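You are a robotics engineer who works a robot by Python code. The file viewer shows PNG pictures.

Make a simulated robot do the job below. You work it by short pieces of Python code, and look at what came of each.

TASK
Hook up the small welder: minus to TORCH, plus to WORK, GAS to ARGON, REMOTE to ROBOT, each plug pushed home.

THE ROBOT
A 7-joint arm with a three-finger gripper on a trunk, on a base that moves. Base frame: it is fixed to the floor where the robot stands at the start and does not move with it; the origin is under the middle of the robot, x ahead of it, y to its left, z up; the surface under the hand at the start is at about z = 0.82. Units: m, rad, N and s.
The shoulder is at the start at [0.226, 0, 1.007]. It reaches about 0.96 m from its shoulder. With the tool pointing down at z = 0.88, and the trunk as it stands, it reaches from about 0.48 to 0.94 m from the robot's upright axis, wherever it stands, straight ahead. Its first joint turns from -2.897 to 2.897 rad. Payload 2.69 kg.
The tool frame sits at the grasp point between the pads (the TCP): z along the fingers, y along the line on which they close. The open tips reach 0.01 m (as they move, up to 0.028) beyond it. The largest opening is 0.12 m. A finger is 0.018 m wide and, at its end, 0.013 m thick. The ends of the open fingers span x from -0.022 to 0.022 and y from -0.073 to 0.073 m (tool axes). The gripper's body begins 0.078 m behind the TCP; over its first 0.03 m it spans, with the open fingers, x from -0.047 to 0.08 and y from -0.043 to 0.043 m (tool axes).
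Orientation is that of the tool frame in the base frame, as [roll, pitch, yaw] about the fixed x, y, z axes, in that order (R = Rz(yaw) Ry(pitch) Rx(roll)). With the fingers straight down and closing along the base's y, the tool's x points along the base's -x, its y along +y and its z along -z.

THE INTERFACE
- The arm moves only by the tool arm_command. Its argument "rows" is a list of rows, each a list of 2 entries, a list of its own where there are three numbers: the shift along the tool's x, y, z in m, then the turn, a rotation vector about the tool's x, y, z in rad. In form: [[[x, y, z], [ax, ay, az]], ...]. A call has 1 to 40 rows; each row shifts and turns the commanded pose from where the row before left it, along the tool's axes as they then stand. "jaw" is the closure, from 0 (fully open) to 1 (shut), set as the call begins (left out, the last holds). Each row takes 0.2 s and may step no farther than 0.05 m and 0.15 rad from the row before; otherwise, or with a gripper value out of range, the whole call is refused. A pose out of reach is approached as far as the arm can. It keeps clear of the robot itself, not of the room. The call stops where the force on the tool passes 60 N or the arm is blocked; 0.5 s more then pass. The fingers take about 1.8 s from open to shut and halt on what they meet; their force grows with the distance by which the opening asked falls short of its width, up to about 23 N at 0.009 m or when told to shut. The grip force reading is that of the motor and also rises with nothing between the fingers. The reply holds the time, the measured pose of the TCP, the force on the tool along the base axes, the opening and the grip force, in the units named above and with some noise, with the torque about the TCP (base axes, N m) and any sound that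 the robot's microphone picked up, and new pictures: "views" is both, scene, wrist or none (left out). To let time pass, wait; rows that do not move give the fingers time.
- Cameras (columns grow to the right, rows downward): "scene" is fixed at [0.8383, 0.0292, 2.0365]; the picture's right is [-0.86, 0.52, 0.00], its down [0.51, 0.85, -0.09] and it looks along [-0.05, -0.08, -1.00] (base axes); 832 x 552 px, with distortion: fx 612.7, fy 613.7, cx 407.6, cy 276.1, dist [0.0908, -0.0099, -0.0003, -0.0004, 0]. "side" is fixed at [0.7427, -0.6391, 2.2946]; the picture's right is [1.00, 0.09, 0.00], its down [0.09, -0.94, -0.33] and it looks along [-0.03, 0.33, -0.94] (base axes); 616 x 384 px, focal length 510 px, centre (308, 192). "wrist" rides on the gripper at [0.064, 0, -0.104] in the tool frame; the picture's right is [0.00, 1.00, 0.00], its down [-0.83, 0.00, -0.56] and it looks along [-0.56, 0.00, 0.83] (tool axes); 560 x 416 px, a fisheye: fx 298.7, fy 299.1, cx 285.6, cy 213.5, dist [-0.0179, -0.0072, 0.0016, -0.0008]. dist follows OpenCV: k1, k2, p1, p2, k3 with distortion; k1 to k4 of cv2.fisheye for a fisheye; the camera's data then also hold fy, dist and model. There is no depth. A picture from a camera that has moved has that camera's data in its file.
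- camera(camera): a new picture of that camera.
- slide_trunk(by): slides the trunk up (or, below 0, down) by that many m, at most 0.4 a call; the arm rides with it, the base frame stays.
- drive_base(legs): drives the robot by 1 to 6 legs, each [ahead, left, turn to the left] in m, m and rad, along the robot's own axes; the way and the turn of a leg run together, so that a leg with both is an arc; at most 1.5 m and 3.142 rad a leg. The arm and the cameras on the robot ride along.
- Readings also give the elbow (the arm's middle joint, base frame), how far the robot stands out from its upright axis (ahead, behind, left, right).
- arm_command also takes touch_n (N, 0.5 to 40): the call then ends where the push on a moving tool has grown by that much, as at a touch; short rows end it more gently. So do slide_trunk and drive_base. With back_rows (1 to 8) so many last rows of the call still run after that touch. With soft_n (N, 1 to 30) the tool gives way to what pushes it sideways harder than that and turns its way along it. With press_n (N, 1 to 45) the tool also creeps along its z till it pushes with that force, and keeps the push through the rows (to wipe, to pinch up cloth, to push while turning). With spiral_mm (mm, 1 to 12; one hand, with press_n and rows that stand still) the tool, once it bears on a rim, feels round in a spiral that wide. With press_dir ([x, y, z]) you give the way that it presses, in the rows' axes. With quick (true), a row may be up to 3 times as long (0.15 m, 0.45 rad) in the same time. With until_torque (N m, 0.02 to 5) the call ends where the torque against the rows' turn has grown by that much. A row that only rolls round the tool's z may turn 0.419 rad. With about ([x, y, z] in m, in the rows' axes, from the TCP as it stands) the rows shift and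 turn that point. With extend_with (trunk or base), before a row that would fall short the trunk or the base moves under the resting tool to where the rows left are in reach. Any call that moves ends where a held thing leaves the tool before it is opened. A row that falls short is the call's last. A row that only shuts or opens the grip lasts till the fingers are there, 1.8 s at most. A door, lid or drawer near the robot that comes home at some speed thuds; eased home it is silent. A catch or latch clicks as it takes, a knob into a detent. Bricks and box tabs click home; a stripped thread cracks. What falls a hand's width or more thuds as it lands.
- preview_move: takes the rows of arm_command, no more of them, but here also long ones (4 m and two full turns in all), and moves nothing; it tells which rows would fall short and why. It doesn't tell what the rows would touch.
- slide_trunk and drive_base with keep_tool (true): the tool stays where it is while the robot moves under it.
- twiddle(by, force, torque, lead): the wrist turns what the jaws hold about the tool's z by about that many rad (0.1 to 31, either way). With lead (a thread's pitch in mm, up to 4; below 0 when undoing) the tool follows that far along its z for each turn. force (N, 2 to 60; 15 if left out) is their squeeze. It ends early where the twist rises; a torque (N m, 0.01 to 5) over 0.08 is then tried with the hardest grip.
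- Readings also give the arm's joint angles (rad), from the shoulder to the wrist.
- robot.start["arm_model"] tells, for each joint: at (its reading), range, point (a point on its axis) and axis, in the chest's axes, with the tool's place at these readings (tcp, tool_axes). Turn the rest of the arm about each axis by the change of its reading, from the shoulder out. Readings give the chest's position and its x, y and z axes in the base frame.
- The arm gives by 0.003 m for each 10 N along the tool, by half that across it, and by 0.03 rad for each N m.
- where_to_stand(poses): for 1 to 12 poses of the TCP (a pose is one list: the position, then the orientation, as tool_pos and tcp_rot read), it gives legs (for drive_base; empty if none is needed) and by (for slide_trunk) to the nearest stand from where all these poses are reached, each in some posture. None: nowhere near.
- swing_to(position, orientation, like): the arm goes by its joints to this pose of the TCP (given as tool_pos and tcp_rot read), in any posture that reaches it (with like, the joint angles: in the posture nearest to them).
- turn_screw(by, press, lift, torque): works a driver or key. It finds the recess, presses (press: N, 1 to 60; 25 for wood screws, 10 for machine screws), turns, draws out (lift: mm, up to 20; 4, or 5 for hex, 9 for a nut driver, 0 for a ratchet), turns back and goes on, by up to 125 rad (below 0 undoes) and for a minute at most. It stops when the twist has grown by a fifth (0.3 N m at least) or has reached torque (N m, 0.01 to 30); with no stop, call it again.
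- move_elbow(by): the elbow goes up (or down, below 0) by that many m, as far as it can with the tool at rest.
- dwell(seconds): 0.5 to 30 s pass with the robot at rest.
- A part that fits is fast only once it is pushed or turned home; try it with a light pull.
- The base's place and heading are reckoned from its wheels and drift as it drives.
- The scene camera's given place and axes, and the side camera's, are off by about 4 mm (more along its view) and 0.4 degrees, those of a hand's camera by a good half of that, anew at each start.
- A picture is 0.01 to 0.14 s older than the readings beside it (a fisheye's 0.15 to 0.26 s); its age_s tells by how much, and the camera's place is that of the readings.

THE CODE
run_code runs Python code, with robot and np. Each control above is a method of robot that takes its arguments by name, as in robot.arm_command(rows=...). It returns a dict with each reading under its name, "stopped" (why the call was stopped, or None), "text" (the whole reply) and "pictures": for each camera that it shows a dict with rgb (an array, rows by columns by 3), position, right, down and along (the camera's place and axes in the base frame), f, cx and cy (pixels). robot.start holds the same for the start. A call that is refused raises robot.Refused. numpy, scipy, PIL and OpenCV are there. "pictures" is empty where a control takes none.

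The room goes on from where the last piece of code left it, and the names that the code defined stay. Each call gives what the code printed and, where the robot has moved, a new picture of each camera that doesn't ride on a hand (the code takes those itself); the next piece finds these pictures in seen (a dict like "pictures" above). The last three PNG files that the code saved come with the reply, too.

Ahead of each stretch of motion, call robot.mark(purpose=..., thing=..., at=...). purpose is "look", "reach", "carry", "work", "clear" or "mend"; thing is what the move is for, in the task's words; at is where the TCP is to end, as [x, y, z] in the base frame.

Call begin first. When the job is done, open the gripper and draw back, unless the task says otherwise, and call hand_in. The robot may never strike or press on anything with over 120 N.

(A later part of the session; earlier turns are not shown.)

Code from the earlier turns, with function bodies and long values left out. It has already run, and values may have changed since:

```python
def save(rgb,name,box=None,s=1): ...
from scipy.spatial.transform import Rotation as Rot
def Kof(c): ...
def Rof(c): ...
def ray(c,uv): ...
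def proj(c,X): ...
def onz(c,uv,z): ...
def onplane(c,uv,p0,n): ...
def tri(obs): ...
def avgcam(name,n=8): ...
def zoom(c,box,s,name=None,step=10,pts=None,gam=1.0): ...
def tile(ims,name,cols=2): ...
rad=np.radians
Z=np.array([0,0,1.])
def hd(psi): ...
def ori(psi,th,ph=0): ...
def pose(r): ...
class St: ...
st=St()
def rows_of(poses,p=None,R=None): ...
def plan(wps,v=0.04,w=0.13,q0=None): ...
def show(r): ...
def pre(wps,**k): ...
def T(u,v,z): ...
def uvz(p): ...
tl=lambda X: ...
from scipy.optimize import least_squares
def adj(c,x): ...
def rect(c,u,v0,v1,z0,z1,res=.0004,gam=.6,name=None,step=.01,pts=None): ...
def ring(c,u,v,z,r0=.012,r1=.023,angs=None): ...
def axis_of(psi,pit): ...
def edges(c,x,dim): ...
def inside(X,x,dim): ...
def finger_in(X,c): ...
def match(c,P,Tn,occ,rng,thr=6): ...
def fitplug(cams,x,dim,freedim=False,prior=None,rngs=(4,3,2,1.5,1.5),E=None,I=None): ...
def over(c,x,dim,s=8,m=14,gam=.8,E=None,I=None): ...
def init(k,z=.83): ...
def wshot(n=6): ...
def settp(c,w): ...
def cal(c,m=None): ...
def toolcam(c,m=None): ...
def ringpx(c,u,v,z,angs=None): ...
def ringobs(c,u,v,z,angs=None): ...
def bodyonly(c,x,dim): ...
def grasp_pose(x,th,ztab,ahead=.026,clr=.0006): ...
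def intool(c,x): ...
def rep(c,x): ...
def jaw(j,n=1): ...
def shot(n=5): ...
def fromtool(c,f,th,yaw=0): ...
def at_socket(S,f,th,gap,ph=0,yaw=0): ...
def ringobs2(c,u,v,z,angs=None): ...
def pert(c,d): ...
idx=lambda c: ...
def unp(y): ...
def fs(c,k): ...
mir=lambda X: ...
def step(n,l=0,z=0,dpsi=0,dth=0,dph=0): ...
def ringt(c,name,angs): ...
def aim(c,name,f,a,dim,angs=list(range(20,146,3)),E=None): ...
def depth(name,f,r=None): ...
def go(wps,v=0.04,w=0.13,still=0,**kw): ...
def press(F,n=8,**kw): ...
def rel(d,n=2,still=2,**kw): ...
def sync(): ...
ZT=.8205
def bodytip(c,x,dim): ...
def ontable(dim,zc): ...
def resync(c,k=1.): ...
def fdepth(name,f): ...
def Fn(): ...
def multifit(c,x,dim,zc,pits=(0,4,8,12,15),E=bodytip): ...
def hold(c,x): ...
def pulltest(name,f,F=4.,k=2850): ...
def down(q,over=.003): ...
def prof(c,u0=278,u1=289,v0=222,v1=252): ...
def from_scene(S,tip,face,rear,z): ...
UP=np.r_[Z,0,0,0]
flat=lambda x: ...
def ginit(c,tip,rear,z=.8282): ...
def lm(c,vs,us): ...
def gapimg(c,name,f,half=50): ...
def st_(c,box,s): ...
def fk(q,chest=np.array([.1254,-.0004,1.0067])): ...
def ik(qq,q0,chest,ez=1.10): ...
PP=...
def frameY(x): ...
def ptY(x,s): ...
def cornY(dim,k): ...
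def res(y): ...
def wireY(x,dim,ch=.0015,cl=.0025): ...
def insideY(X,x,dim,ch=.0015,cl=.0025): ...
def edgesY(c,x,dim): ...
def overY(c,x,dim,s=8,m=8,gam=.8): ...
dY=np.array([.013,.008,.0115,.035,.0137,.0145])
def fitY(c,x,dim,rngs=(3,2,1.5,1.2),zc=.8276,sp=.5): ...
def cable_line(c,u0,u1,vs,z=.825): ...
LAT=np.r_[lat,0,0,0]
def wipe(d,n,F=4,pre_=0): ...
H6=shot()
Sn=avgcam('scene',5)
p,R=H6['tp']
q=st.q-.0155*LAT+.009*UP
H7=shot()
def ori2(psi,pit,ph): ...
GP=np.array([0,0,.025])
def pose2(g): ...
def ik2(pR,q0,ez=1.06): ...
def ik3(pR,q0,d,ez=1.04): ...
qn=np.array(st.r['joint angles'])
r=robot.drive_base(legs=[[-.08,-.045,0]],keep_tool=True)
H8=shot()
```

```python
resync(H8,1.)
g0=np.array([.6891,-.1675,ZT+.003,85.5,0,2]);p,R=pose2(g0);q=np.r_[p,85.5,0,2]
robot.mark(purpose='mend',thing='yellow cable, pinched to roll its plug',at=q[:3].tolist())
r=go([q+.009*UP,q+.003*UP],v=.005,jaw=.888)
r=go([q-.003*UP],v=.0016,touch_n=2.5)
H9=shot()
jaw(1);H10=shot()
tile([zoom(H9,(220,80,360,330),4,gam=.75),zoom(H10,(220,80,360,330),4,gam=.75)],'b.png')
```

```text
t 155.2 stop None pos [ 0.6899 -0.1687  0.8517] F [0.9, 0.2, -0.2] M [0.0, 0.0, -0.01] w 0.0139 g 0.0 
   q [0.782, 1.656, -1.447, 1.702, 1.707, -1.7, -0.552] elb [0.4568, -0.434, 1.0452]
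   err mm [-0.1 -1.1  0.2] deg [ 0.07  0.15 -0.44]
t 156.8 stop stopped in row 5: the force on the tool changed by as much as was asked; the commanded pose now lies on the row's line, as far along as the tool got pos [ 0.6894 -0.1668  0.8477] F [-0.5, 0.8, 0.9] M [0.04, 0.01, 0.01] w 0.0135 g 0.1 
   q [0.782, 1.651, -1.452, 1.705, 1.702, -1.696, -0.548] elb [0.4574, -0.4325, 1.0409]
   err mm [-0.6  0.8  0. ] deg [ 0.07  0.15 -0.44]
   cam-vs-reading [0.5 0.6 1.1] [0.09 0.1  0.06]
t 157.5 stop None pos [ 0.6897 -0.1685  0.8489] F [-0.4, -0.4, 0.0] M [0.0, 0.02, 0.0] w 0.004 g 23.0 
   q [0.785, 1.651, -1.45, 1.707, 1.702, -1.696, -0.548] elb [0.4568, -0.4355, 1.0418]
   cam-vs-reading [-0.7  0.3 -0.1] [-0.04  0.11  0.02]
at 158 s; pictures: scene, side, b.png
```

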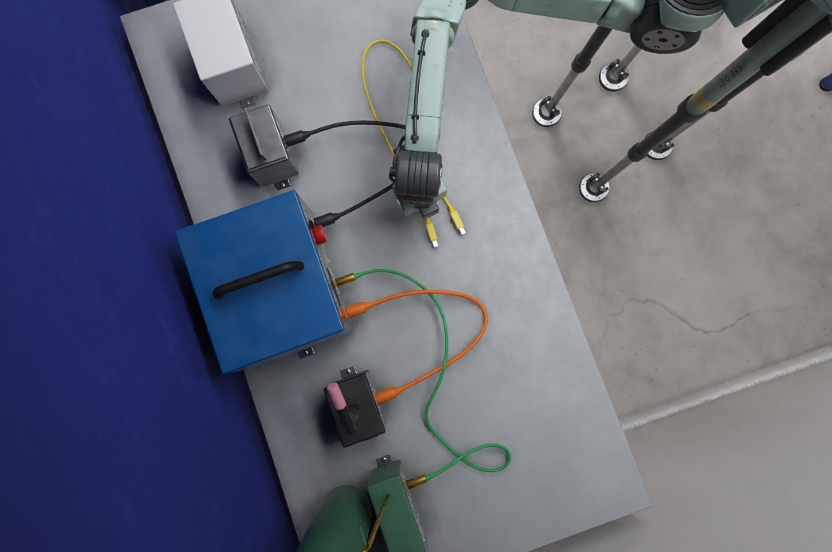

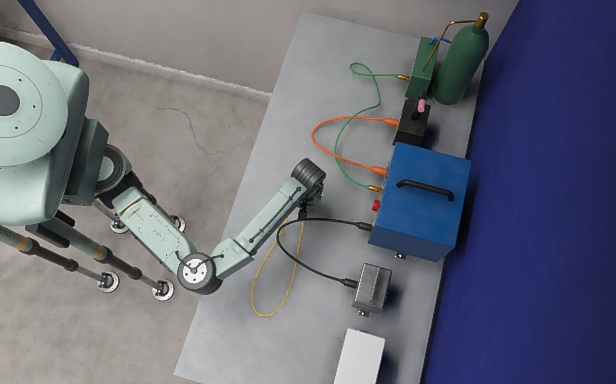

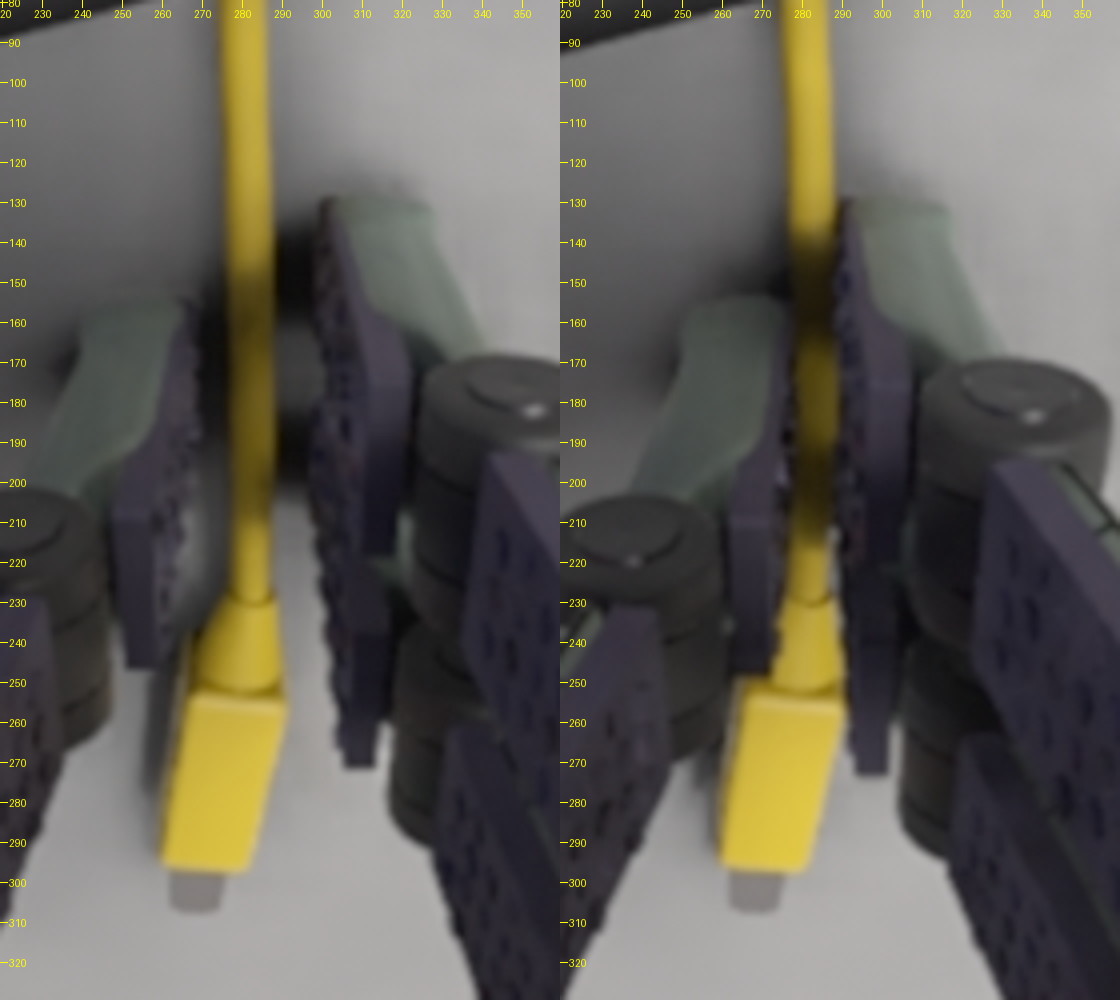

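```python
def handpts(w):
    h=w/2;P=[[x,y,.028] for x in(-.022,.022) for y in(h,h+.013)]+[[x,-y,.028] for x in(-.009,.009) for y in(h,h+.013)]
    P+=[[x,h+.021,-.026] for x in(-.024,.024)]+[[x,-h-.021,-.026] for x in(-.011,.011)]
    P+=[[x,y,z] for x in(-.026,.026) for y in(-.043,.043) for z in(-.078,-.125)]+[[x,y,z] for x in(-.047,.082) for y in(-.016,.016) for z in(-.085,-.13)]
    return np.array(P)
def go2(g0,wps,v=.02,w=.12,dry=False,**kw):
    Q=plan(wps,v,w,q0=g0);ps=[pose2(g) for g in Q];Hh=[p+handpts(kw.get('jaw') and .12*(1-kw['jaw']) or st.r['gripper_width'])@R.T for p,R in ps]
    print('lowest mm',[round((x[:,2].min()-ZT)*1e3) for x in Hh],'body',round((Hh[-1][12:,2].min()-ZT)*1e3),'knuckle',round((Hh[-1][8:12,2].min()-ZT)*1e3))
    t=robot.preview_move(rows=rows_of(ps))['text'];print(t)
    if dry or 'every row' not in t: return
    r=robot.arm_command(rows=rows_of(ps)+[[[0,0,0],[0,0,0]]],**kw);st.r=r;st.p,st.R=ps[-1];st.g=Q[-1].copy();show(r);print('   err',((pose(r)[0]-st.p)*1e3).round(1));return r
resync(H10,.7);st.g=np.r_[st.p+st.R@GP,85.5,0,2]
ge=np.array([.700,-.170,ZT+.0245,84,6,-68])
robot.mark(purpose='work',thing='yellow plug, rolled a quarter turn to match REMOTE',at=pose2(ge)[0].tolist())
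r=go2(st.g,[[.691,-.168,ZT+.02,85,0,-6],[.697,-.169,ZT+.031,84,2,-45],ge])
I1=shot();zoom(I1,(0,0,560,416),2.4,'b.png',20)
Sn=avgcam('scene',5);zoom(Sn,(405,195,480,260),10,'a.png')
```

```text
lowest mm [5, 16, 17, 19, 19, 19, 18, 17, 15, 12, 9, 7] body 21 knuckle 20
every row is in reach
t 160.4 stop None pos [ 0.6775 -0.1661  0.8556] F [-0.2, -1.1, -0.2] M [-0.01, 0.0, 0.01] w 0.004 g 23.2 
   q [0.953, 1.691, -1.838, 2.485, 0.264, -1.574, 0.173] elb [0.4168, -0.4782, 1.0404]
   err [0.5 0.5 1.3]
   cam-vs-reading [-1.   0.8 -0.8] [ 0.15  0.15 -0.09]
at 161 s; pictures: scene, side, b.png, a.png
```

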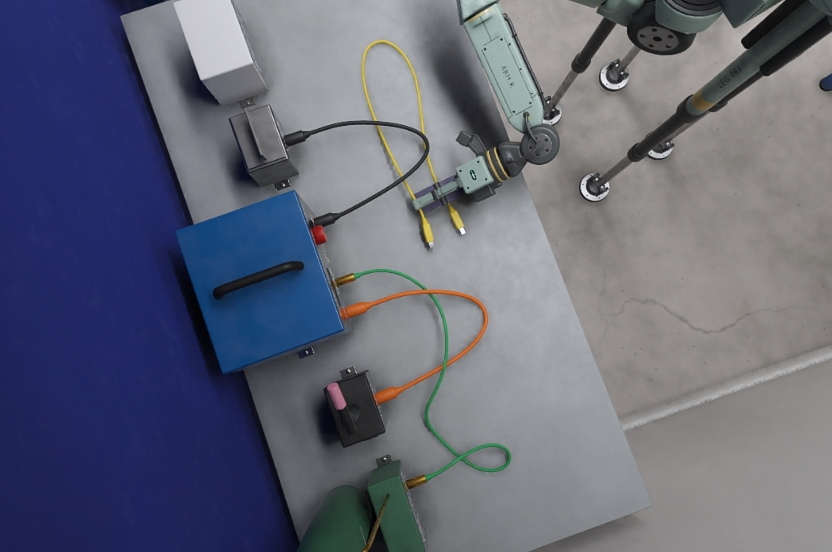

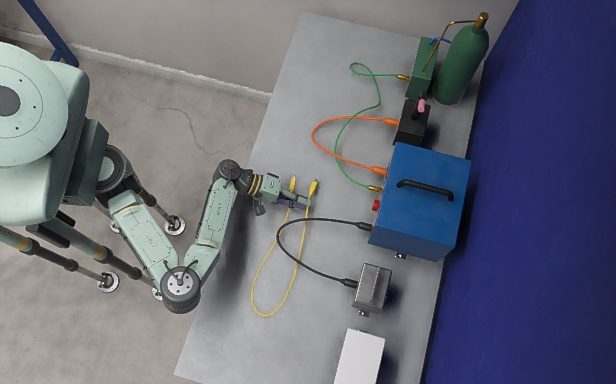

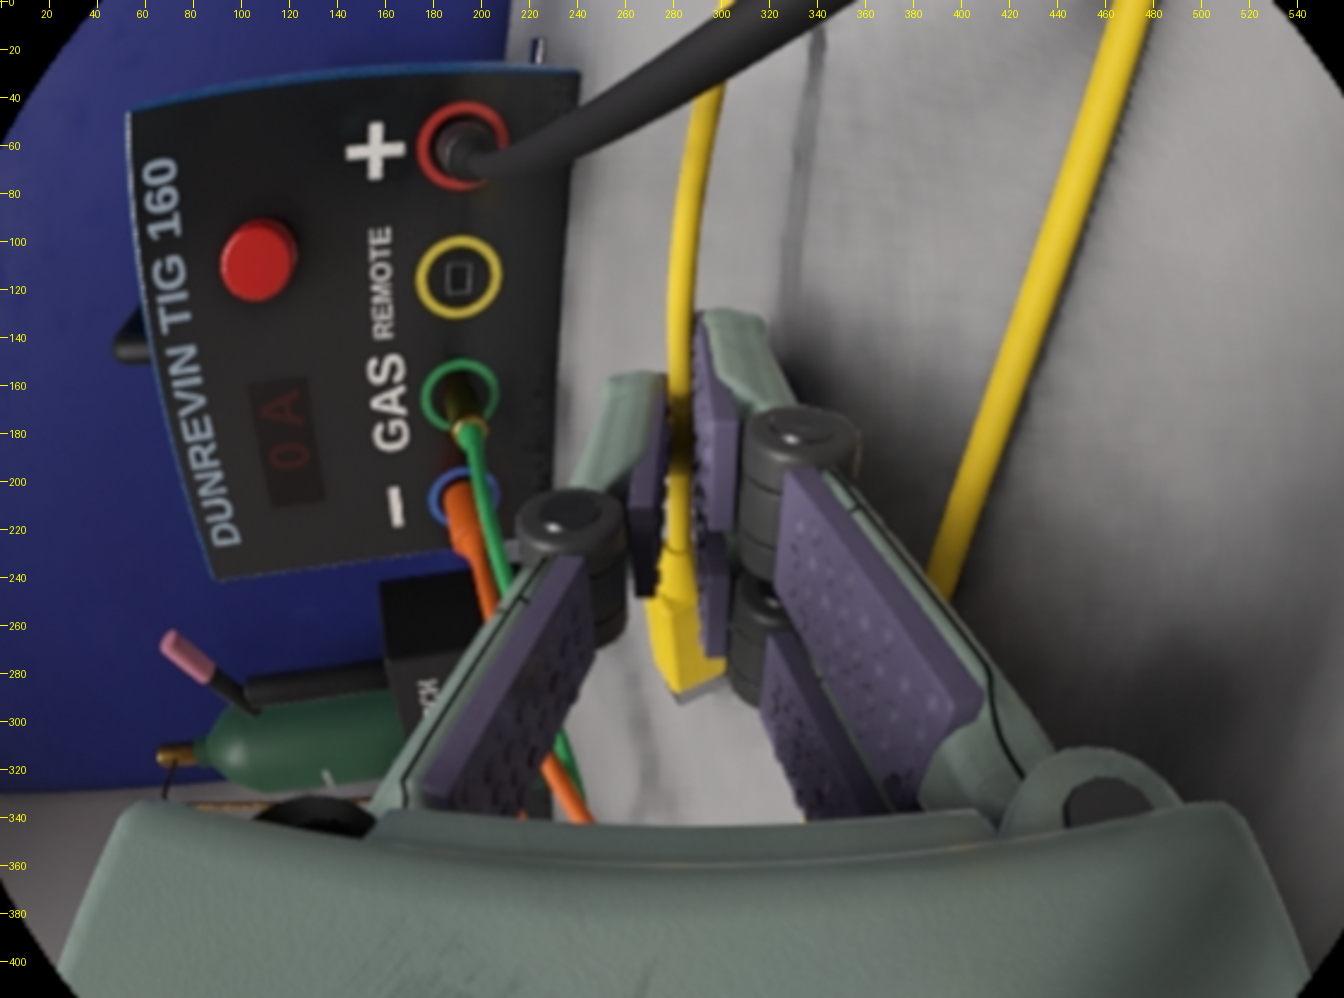

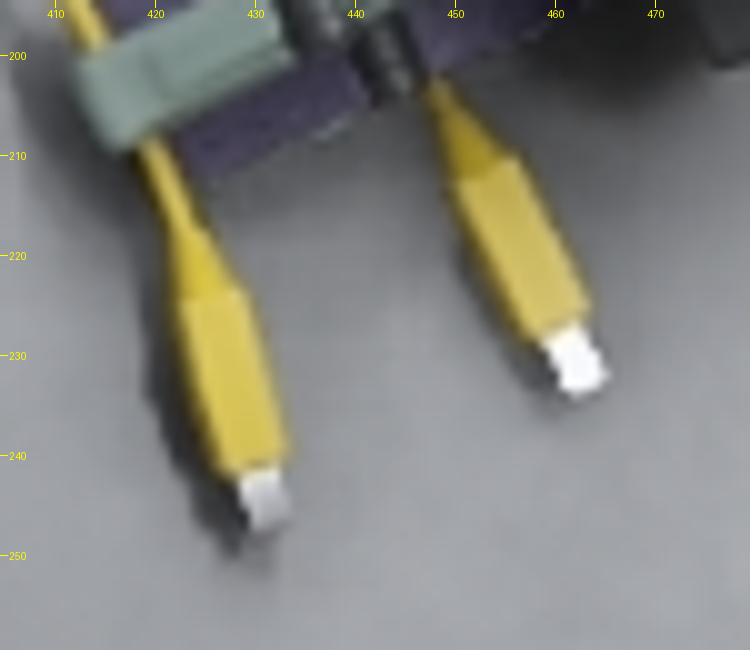

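```python
import inspect
I1=shot(8); S1=avgcam('scene',8); D1=avgcam('side',8)
zoom(I1,(0,0,560,416),2.5,'a.png',step=40)
print(proj(S1,np.array([[.716,-.088,.83]])),proj(D1,np.array([[.716,-.088,.83]])))
zoom(S1,(360,140,560,330),7,'b.png',step=20)
zoom(D1,(180,80,440,300),6,'c.png',step=20)
print(GP)
```

```text
cam-vs-reading [-1.   0.8 -0.8] [ 0.15  0.15 -0.09]
[[429.9471 247.5072]] [[315.988  182.3402]]
[0.    0.    0.025]
at 161 s; pictures: a.png, b.png, c.png
```

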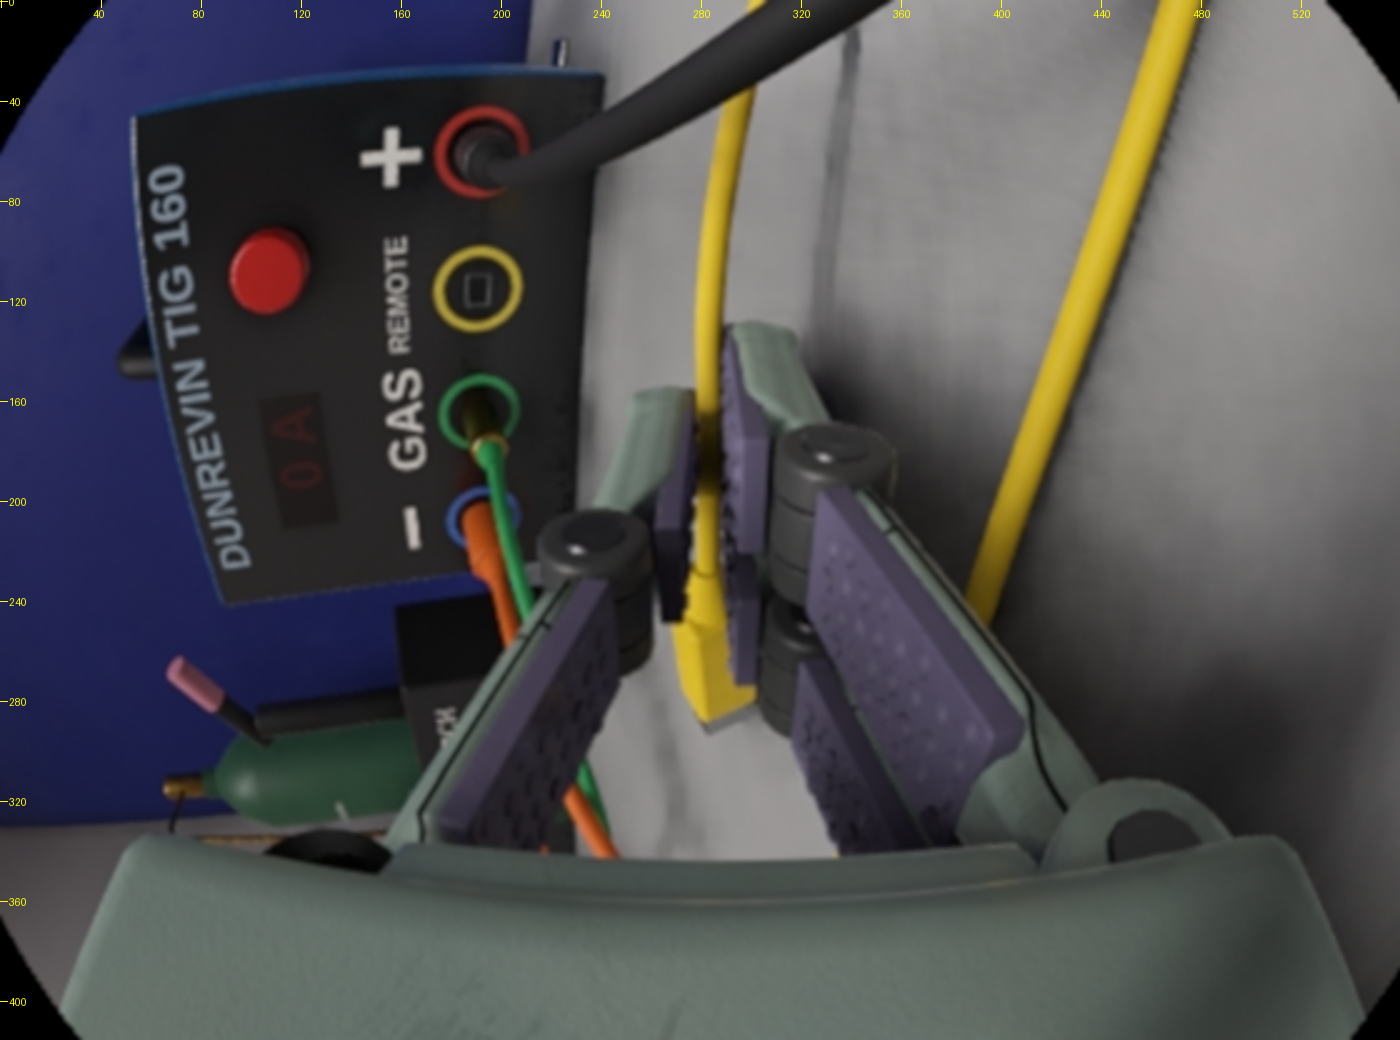

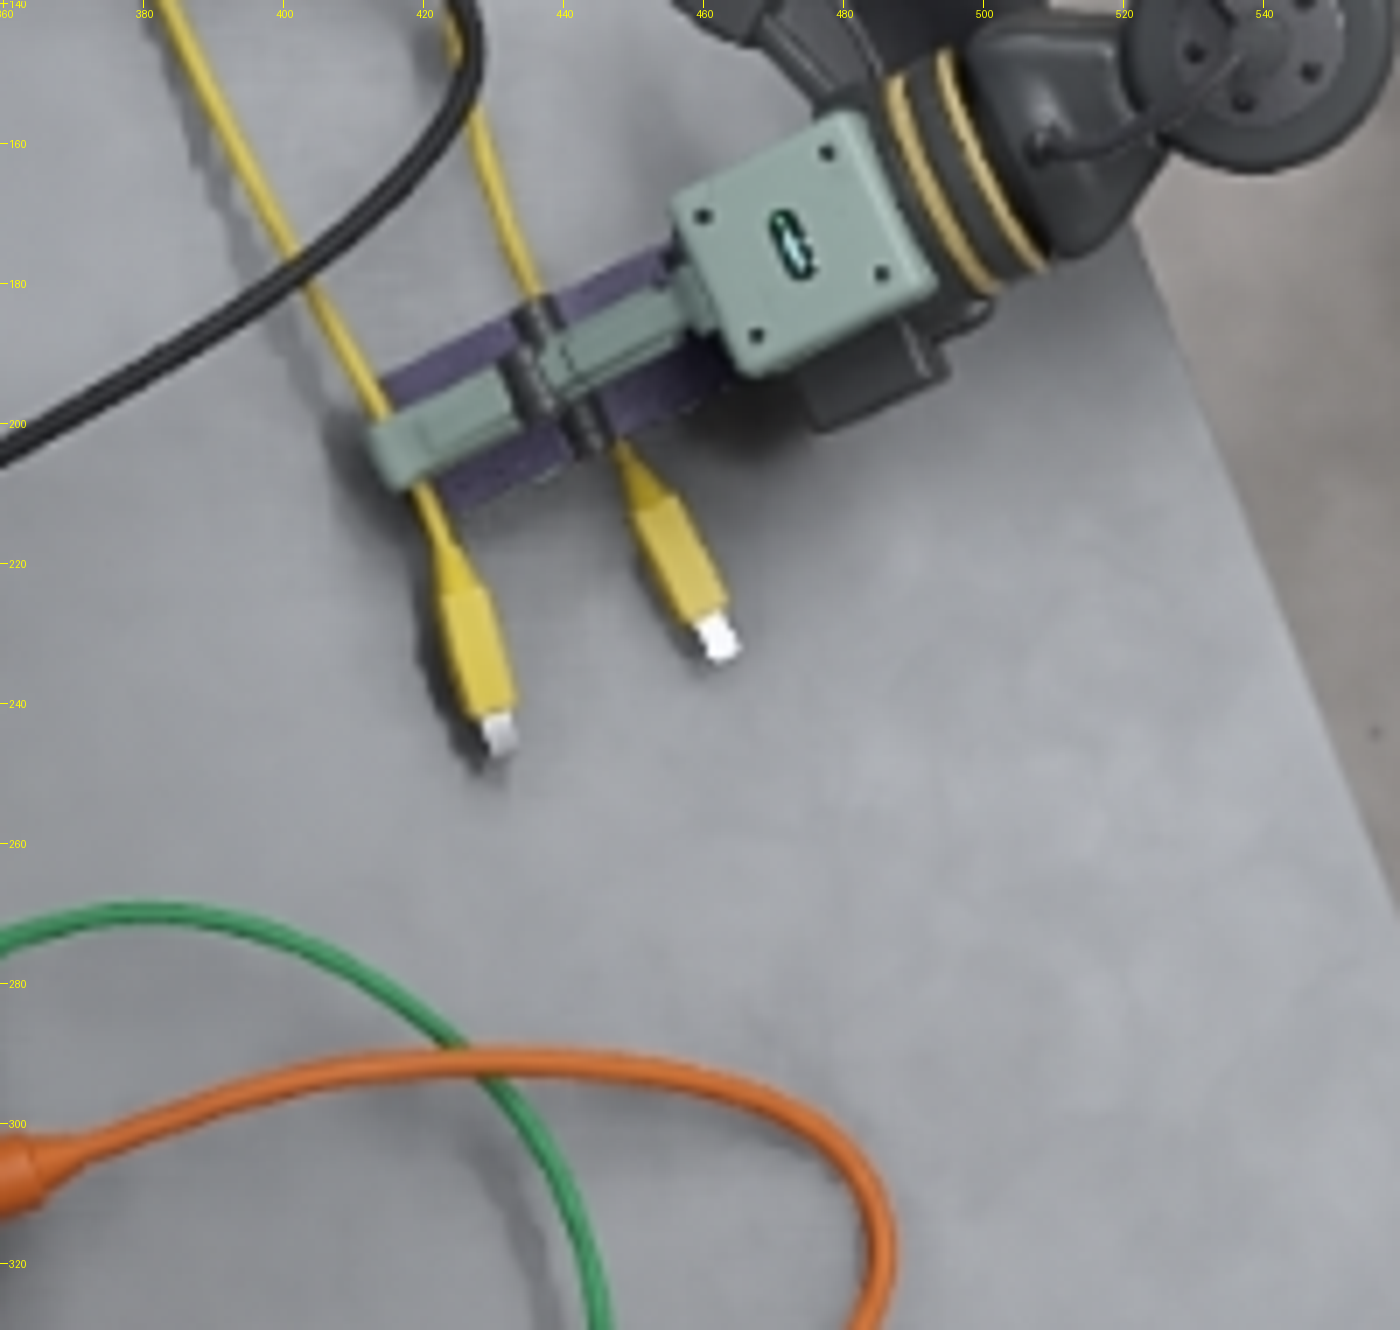

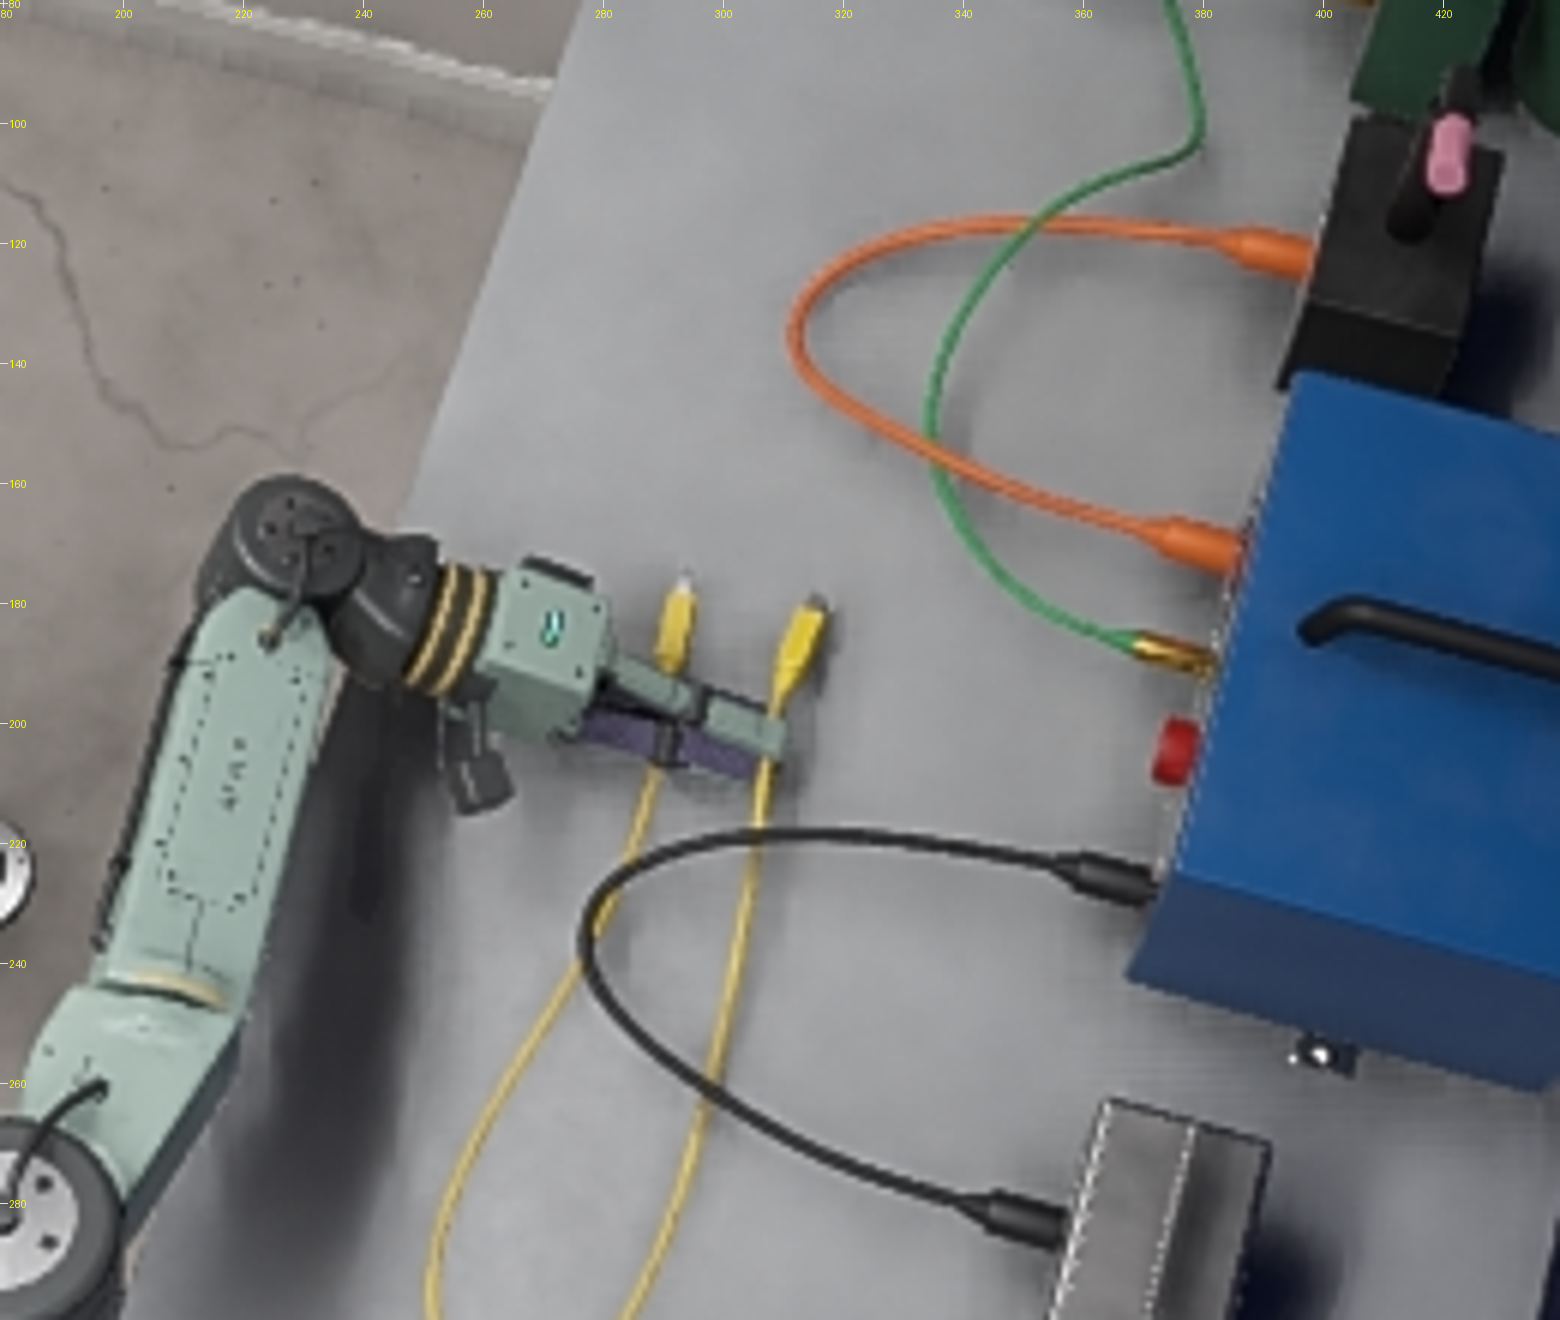

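```python
c=cal(I1)
res=[]
for roll in range(-90,90,15):
    x=np.array([.716,-.088,.830,78,-12,roll])
    try:
        o=fitplug([c],x,dY,E=edgesY,I=insideY,rngs=(5,4,3,2,1.5),prior=lambda x:np.r_[(x[0]-.716)/.004,(x[1]+.09)/.006,(x[2]-.83)/.003])
        print(roll,o[0].round(4),o[2]);res.append(o)
    except Exception as e: print(roll,e)
tile([zoom(I1,(255,215,315,305),12,gam=.9),zoom(S1,(415,205,475,255),16,gam=1.5)],'a.png')
```

```text
-90 [  0.7188  -0.09     0.832   74.7945  -9.0626 -96.1838] 0.16
-75 [  0.717   -0.0909   0.8335  70.8952 -15.1568 -83.6483] 0.33
-60 [  0.7142  -0.088    0.8303  28.7072 -35.9608  23.9319] 0.43
-45 [  0.7174  -0.091    0.8334  73.6414 -15.4734 -82.1267] 0.35
-30 [  0.7161  -0.0887   0.8311  49.4311 -19.6499 -11.2744] 0.17
-15 [  0.7166  -0.0905   0.8317  76.0666 -10.856   -7.3373] 0.21
0 [  0.7172  -0.0905   0.8321  79.1775 -14.7025   1.4794] 0.22
15 [  0.7163  -0.0913   0.8328  79.2867 -18.0266   4.853 ] 0.4
30 [  0.7173  -0.0907   0.8324  80.7724 -17.8492   5.5739] 0.29
45 [  0.7163  -0.0913   0.8328  79.2274 -17.9388   5.0273] 0.36
60 [  0.7179  -0.0889   0.8314  75.6086 -16.9118  13.701 ] 0.18
75 [  0.7176  -0.0909   0.8329  73.0744 -10.442   90.294 ] 0.3
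at 161 s; pictures: a.png
```

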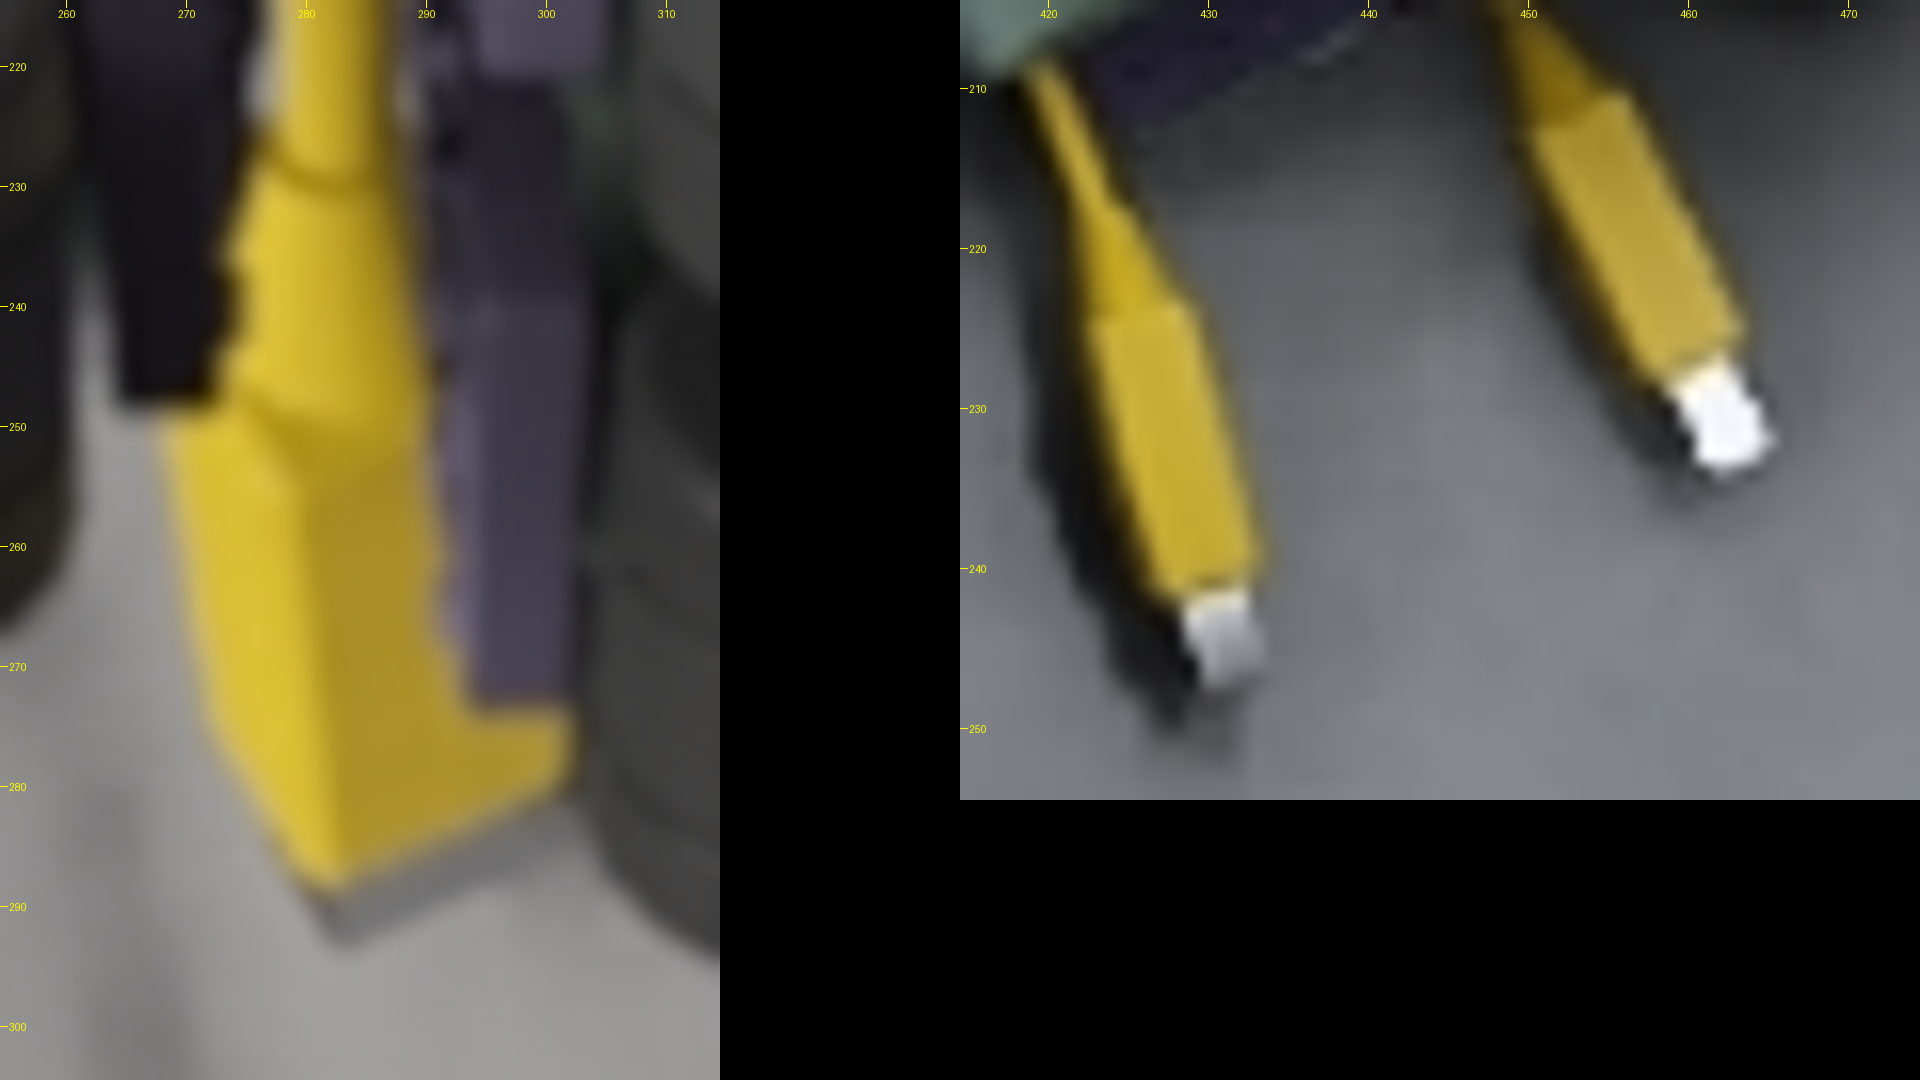

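```python
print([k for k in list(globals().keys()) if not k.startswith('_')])
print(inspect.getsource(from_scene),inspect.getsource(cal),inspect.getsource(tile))
ims=[]
for x0 in ([.7172,-.0905,.8321,76,-12,0],[.719,-.089,.830,76,-14,-8]):
    o=fitplug([c],x0,dY,E=edgesY,I=insideY,rngs=(3,2,1.5,1.5))
    x=o[0];print(x.round(4),o[2]);W=np.array(wireY(x,dY)).reshape(-1,3);print('lowest',W[:,2].min()-ZT)
    ims.append(overY(c,x,dY,s=11))
tile(ims,'a.png')
S0=robot.start['pictures']['scene']
zoom(S0,(330,60,530,280),6,'b.png',step=20)
```

```text
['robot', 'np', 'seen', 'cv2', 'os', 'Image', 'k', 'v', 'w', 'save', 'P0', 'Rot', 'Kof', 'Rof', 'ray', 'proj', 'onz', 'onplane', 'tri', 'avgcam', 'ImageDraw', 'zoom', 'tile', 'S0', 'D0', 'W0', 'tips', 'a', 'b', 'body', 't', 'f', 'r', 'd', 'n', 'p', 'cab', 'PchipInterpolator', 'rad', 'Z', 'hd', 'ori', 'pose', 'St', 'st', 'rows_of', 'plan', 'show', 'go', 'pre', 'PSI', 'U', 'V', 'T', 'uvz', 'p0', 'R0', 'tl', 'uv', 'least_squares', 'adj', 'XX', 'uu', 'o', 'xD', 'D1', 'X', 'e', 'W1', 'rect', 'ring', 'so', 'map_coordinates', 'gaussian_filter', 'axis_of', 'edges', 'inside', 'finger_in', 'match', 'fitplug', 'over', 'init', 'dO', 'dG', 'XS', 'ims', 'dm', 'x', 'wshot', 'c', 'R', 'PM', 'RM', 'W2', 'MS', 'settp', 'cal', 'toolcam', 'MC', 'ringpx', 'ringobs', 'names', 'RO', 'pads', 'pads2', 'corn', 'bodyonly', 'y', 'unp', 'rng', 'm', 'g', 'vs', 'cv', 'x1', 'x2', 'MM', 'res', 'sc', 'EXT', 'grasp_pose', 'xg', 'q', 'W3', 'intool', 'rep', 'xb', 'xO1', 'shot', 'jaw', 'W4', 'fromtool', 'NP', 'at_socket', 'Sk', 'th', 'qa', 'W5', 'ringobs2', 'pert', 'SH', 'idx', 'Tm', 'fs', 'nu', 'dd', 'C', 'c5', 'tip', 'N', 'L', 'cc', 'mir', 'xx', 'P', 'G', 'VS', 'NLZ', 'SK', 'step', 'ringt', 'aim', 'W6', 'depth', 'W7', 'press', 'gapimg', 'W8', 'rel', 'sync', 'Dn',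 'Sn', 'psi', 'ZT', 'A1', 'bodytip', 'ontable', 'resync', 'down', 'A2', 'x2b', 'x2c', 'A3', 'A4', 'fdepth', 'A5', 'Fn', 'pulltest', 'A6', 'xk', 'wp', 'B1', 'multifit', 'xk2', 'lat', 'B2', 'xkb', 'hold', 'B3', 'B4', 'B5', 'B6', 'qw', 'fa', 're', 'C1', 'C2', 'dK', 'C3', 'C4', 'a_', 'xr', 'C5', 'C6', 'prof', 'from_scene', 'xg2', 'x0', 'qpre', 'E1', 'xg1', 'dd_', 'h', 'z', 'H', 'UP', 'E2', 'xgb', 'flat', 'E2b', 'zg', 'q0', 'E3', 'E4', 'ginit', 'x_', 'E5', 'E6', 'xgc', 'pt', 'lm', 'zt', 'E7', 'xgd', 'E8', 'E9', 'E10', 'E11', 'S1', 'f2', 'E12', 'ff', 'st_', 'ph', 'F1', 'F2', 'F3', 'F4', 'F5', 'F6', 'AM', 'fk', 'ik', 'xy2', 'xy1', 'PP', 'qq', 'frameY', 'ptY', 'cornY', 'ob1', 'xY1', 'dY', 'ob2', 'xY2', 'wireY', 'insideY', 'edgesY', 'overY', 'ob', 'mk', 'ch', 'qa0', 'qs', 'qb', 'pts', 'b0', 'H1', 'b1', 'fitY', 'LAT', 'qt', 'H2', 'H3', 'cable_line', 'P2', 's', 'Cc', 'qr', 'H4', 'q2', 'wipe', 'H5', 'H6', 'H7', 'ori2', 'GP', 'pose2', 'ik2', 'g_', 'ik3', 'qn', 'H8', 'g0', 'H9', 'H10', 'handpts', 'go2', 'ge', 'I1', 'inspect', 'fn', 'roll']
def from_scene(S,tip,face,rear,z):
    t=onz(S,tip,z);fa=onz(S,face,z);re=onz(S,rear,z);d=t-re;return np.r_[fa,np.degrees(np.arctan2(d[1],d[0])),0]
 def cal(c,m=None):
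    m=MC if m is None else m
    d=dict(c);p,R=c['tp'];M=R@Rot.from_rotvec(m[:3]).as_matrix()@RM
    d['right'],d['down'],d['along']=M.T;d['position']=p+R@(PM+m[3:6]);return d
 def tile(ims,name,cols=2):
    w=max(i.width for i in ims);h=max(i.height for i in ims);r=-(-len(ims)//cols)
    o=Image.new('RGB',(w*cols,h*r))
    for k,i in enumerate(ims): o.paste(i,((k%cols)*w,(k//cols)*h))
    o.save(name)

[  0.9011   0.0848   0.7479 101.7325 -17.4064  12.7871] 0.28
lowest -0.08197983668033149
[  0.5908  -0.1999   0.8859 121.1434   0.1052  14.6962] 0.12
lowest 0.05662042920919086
at 161 s; pictures: b.png
```

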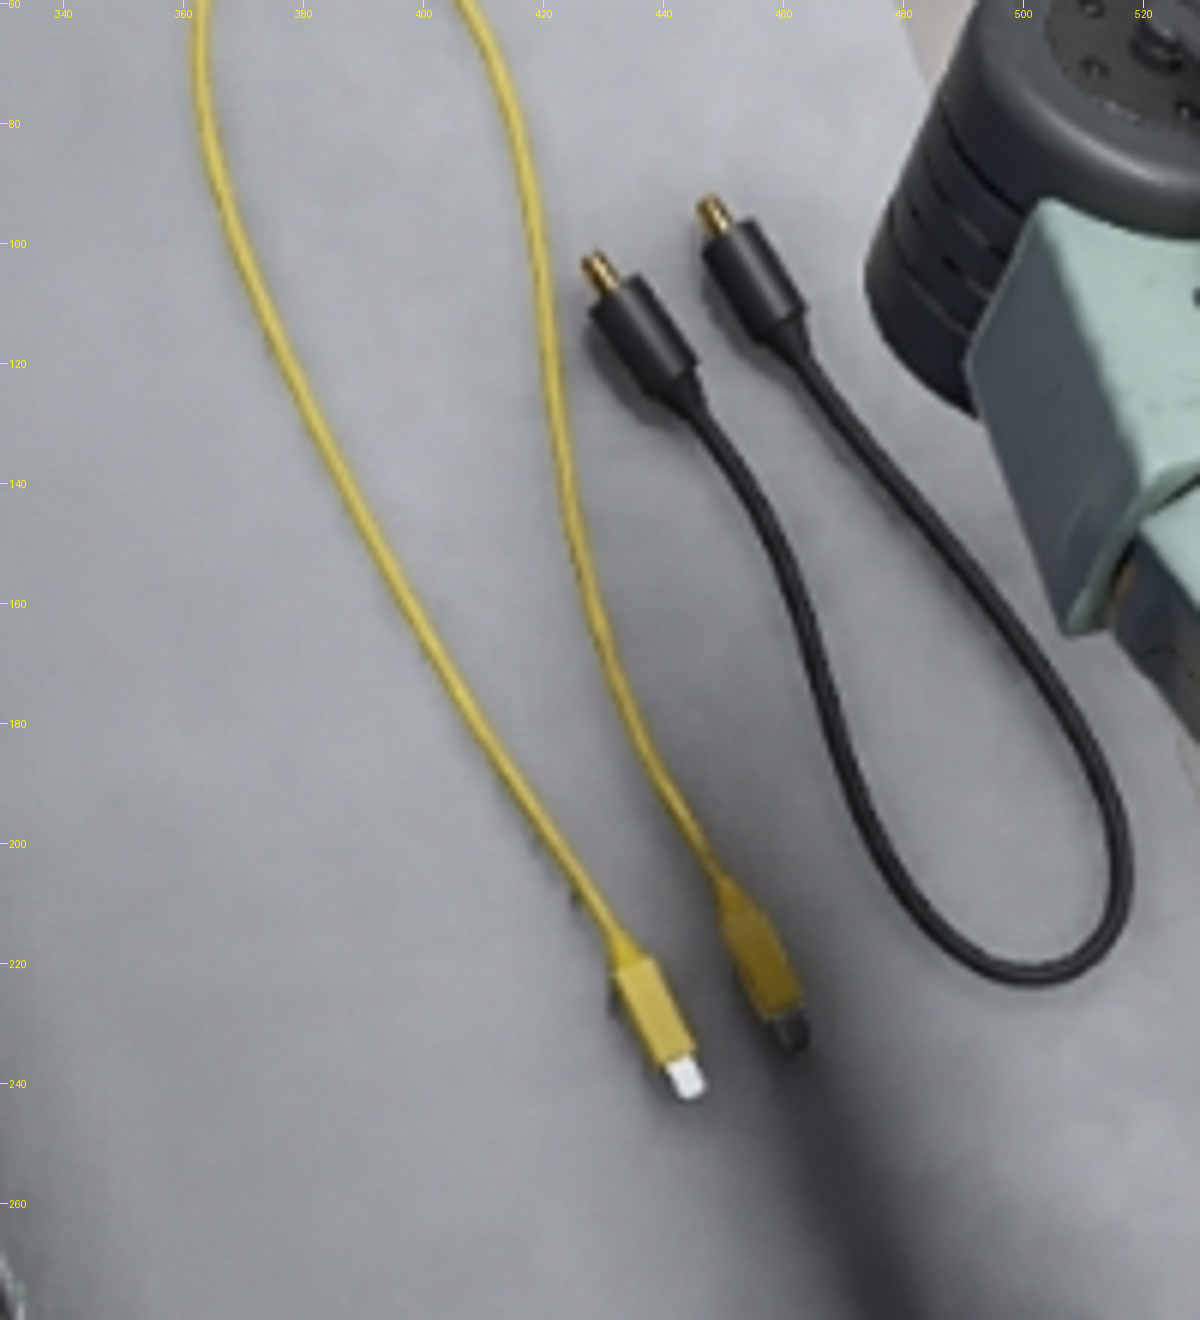

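```python
Ls,ws,hs,Lb,wb,hb=dY
# plug frame: (s, left, up); heading +y => left = -x = near side
ow=[((-Lb,wb/2,hb/2),(279,255.5)),((0,wb/2,hb/2),(282.7,289.2)),((0,-wb/2,hb/2),(272,275)),((0,wb/2,-hb/2),(302,279.3)),((Ls-.0025,ws/2,hs/2),(283,293.7))]
os_=[((0,0,hb/2),(430.0,241.4)),((-Lb,0,hb/2),(426,224)),((Ls,0,.004),(431.5,247))]
x2=np.array([.6447,-.0886,.8276,85,0,0]);off=np.array([460.6,227.2])-proj(S1,ptY(x2,(0,0,hb/2)));print('scene off',off)
def rs(x): return np.r_[np.concatenate([proj(c,ptY(x,p))-u for p,u in ow]),np.concatenate([proj(S1,ptY(x,p))+off-u for p,u in os_])]
o=least_squares(rs,[.717,-.09,.831,76,-12,0],x_scale=[.001]*3+[1]*3);x=o.x;print(x.round(4),o.fun.round(1))
W=np.array(wireY(x,dY)).reshape(-1,3);print('lowest',W[:,2].min()-ZT,'cone end',ptY(x,(-.049,0,0)),proj(c,ptY(x,(-.049,0,0))))
overY(c,x,dY,s=14).save('a.png')
```

```text
scene off [-0.0949 -1.2506]
[  0.7114  -0.0962   0.8343  75.0405 -12.3934  -9.6947] [ 0.  -0.  -0.2  0.5 -0.3 -0.7  0.3 -0.2  0.1 -0.   0.7 -0.1  0.   0.1  0.6  0.6]
lowest 0.005360388483970802 cone end [ 0.699  -0.1424  0.8448] [282.847  223.6796]
at 161 s; pictures: a.png
```

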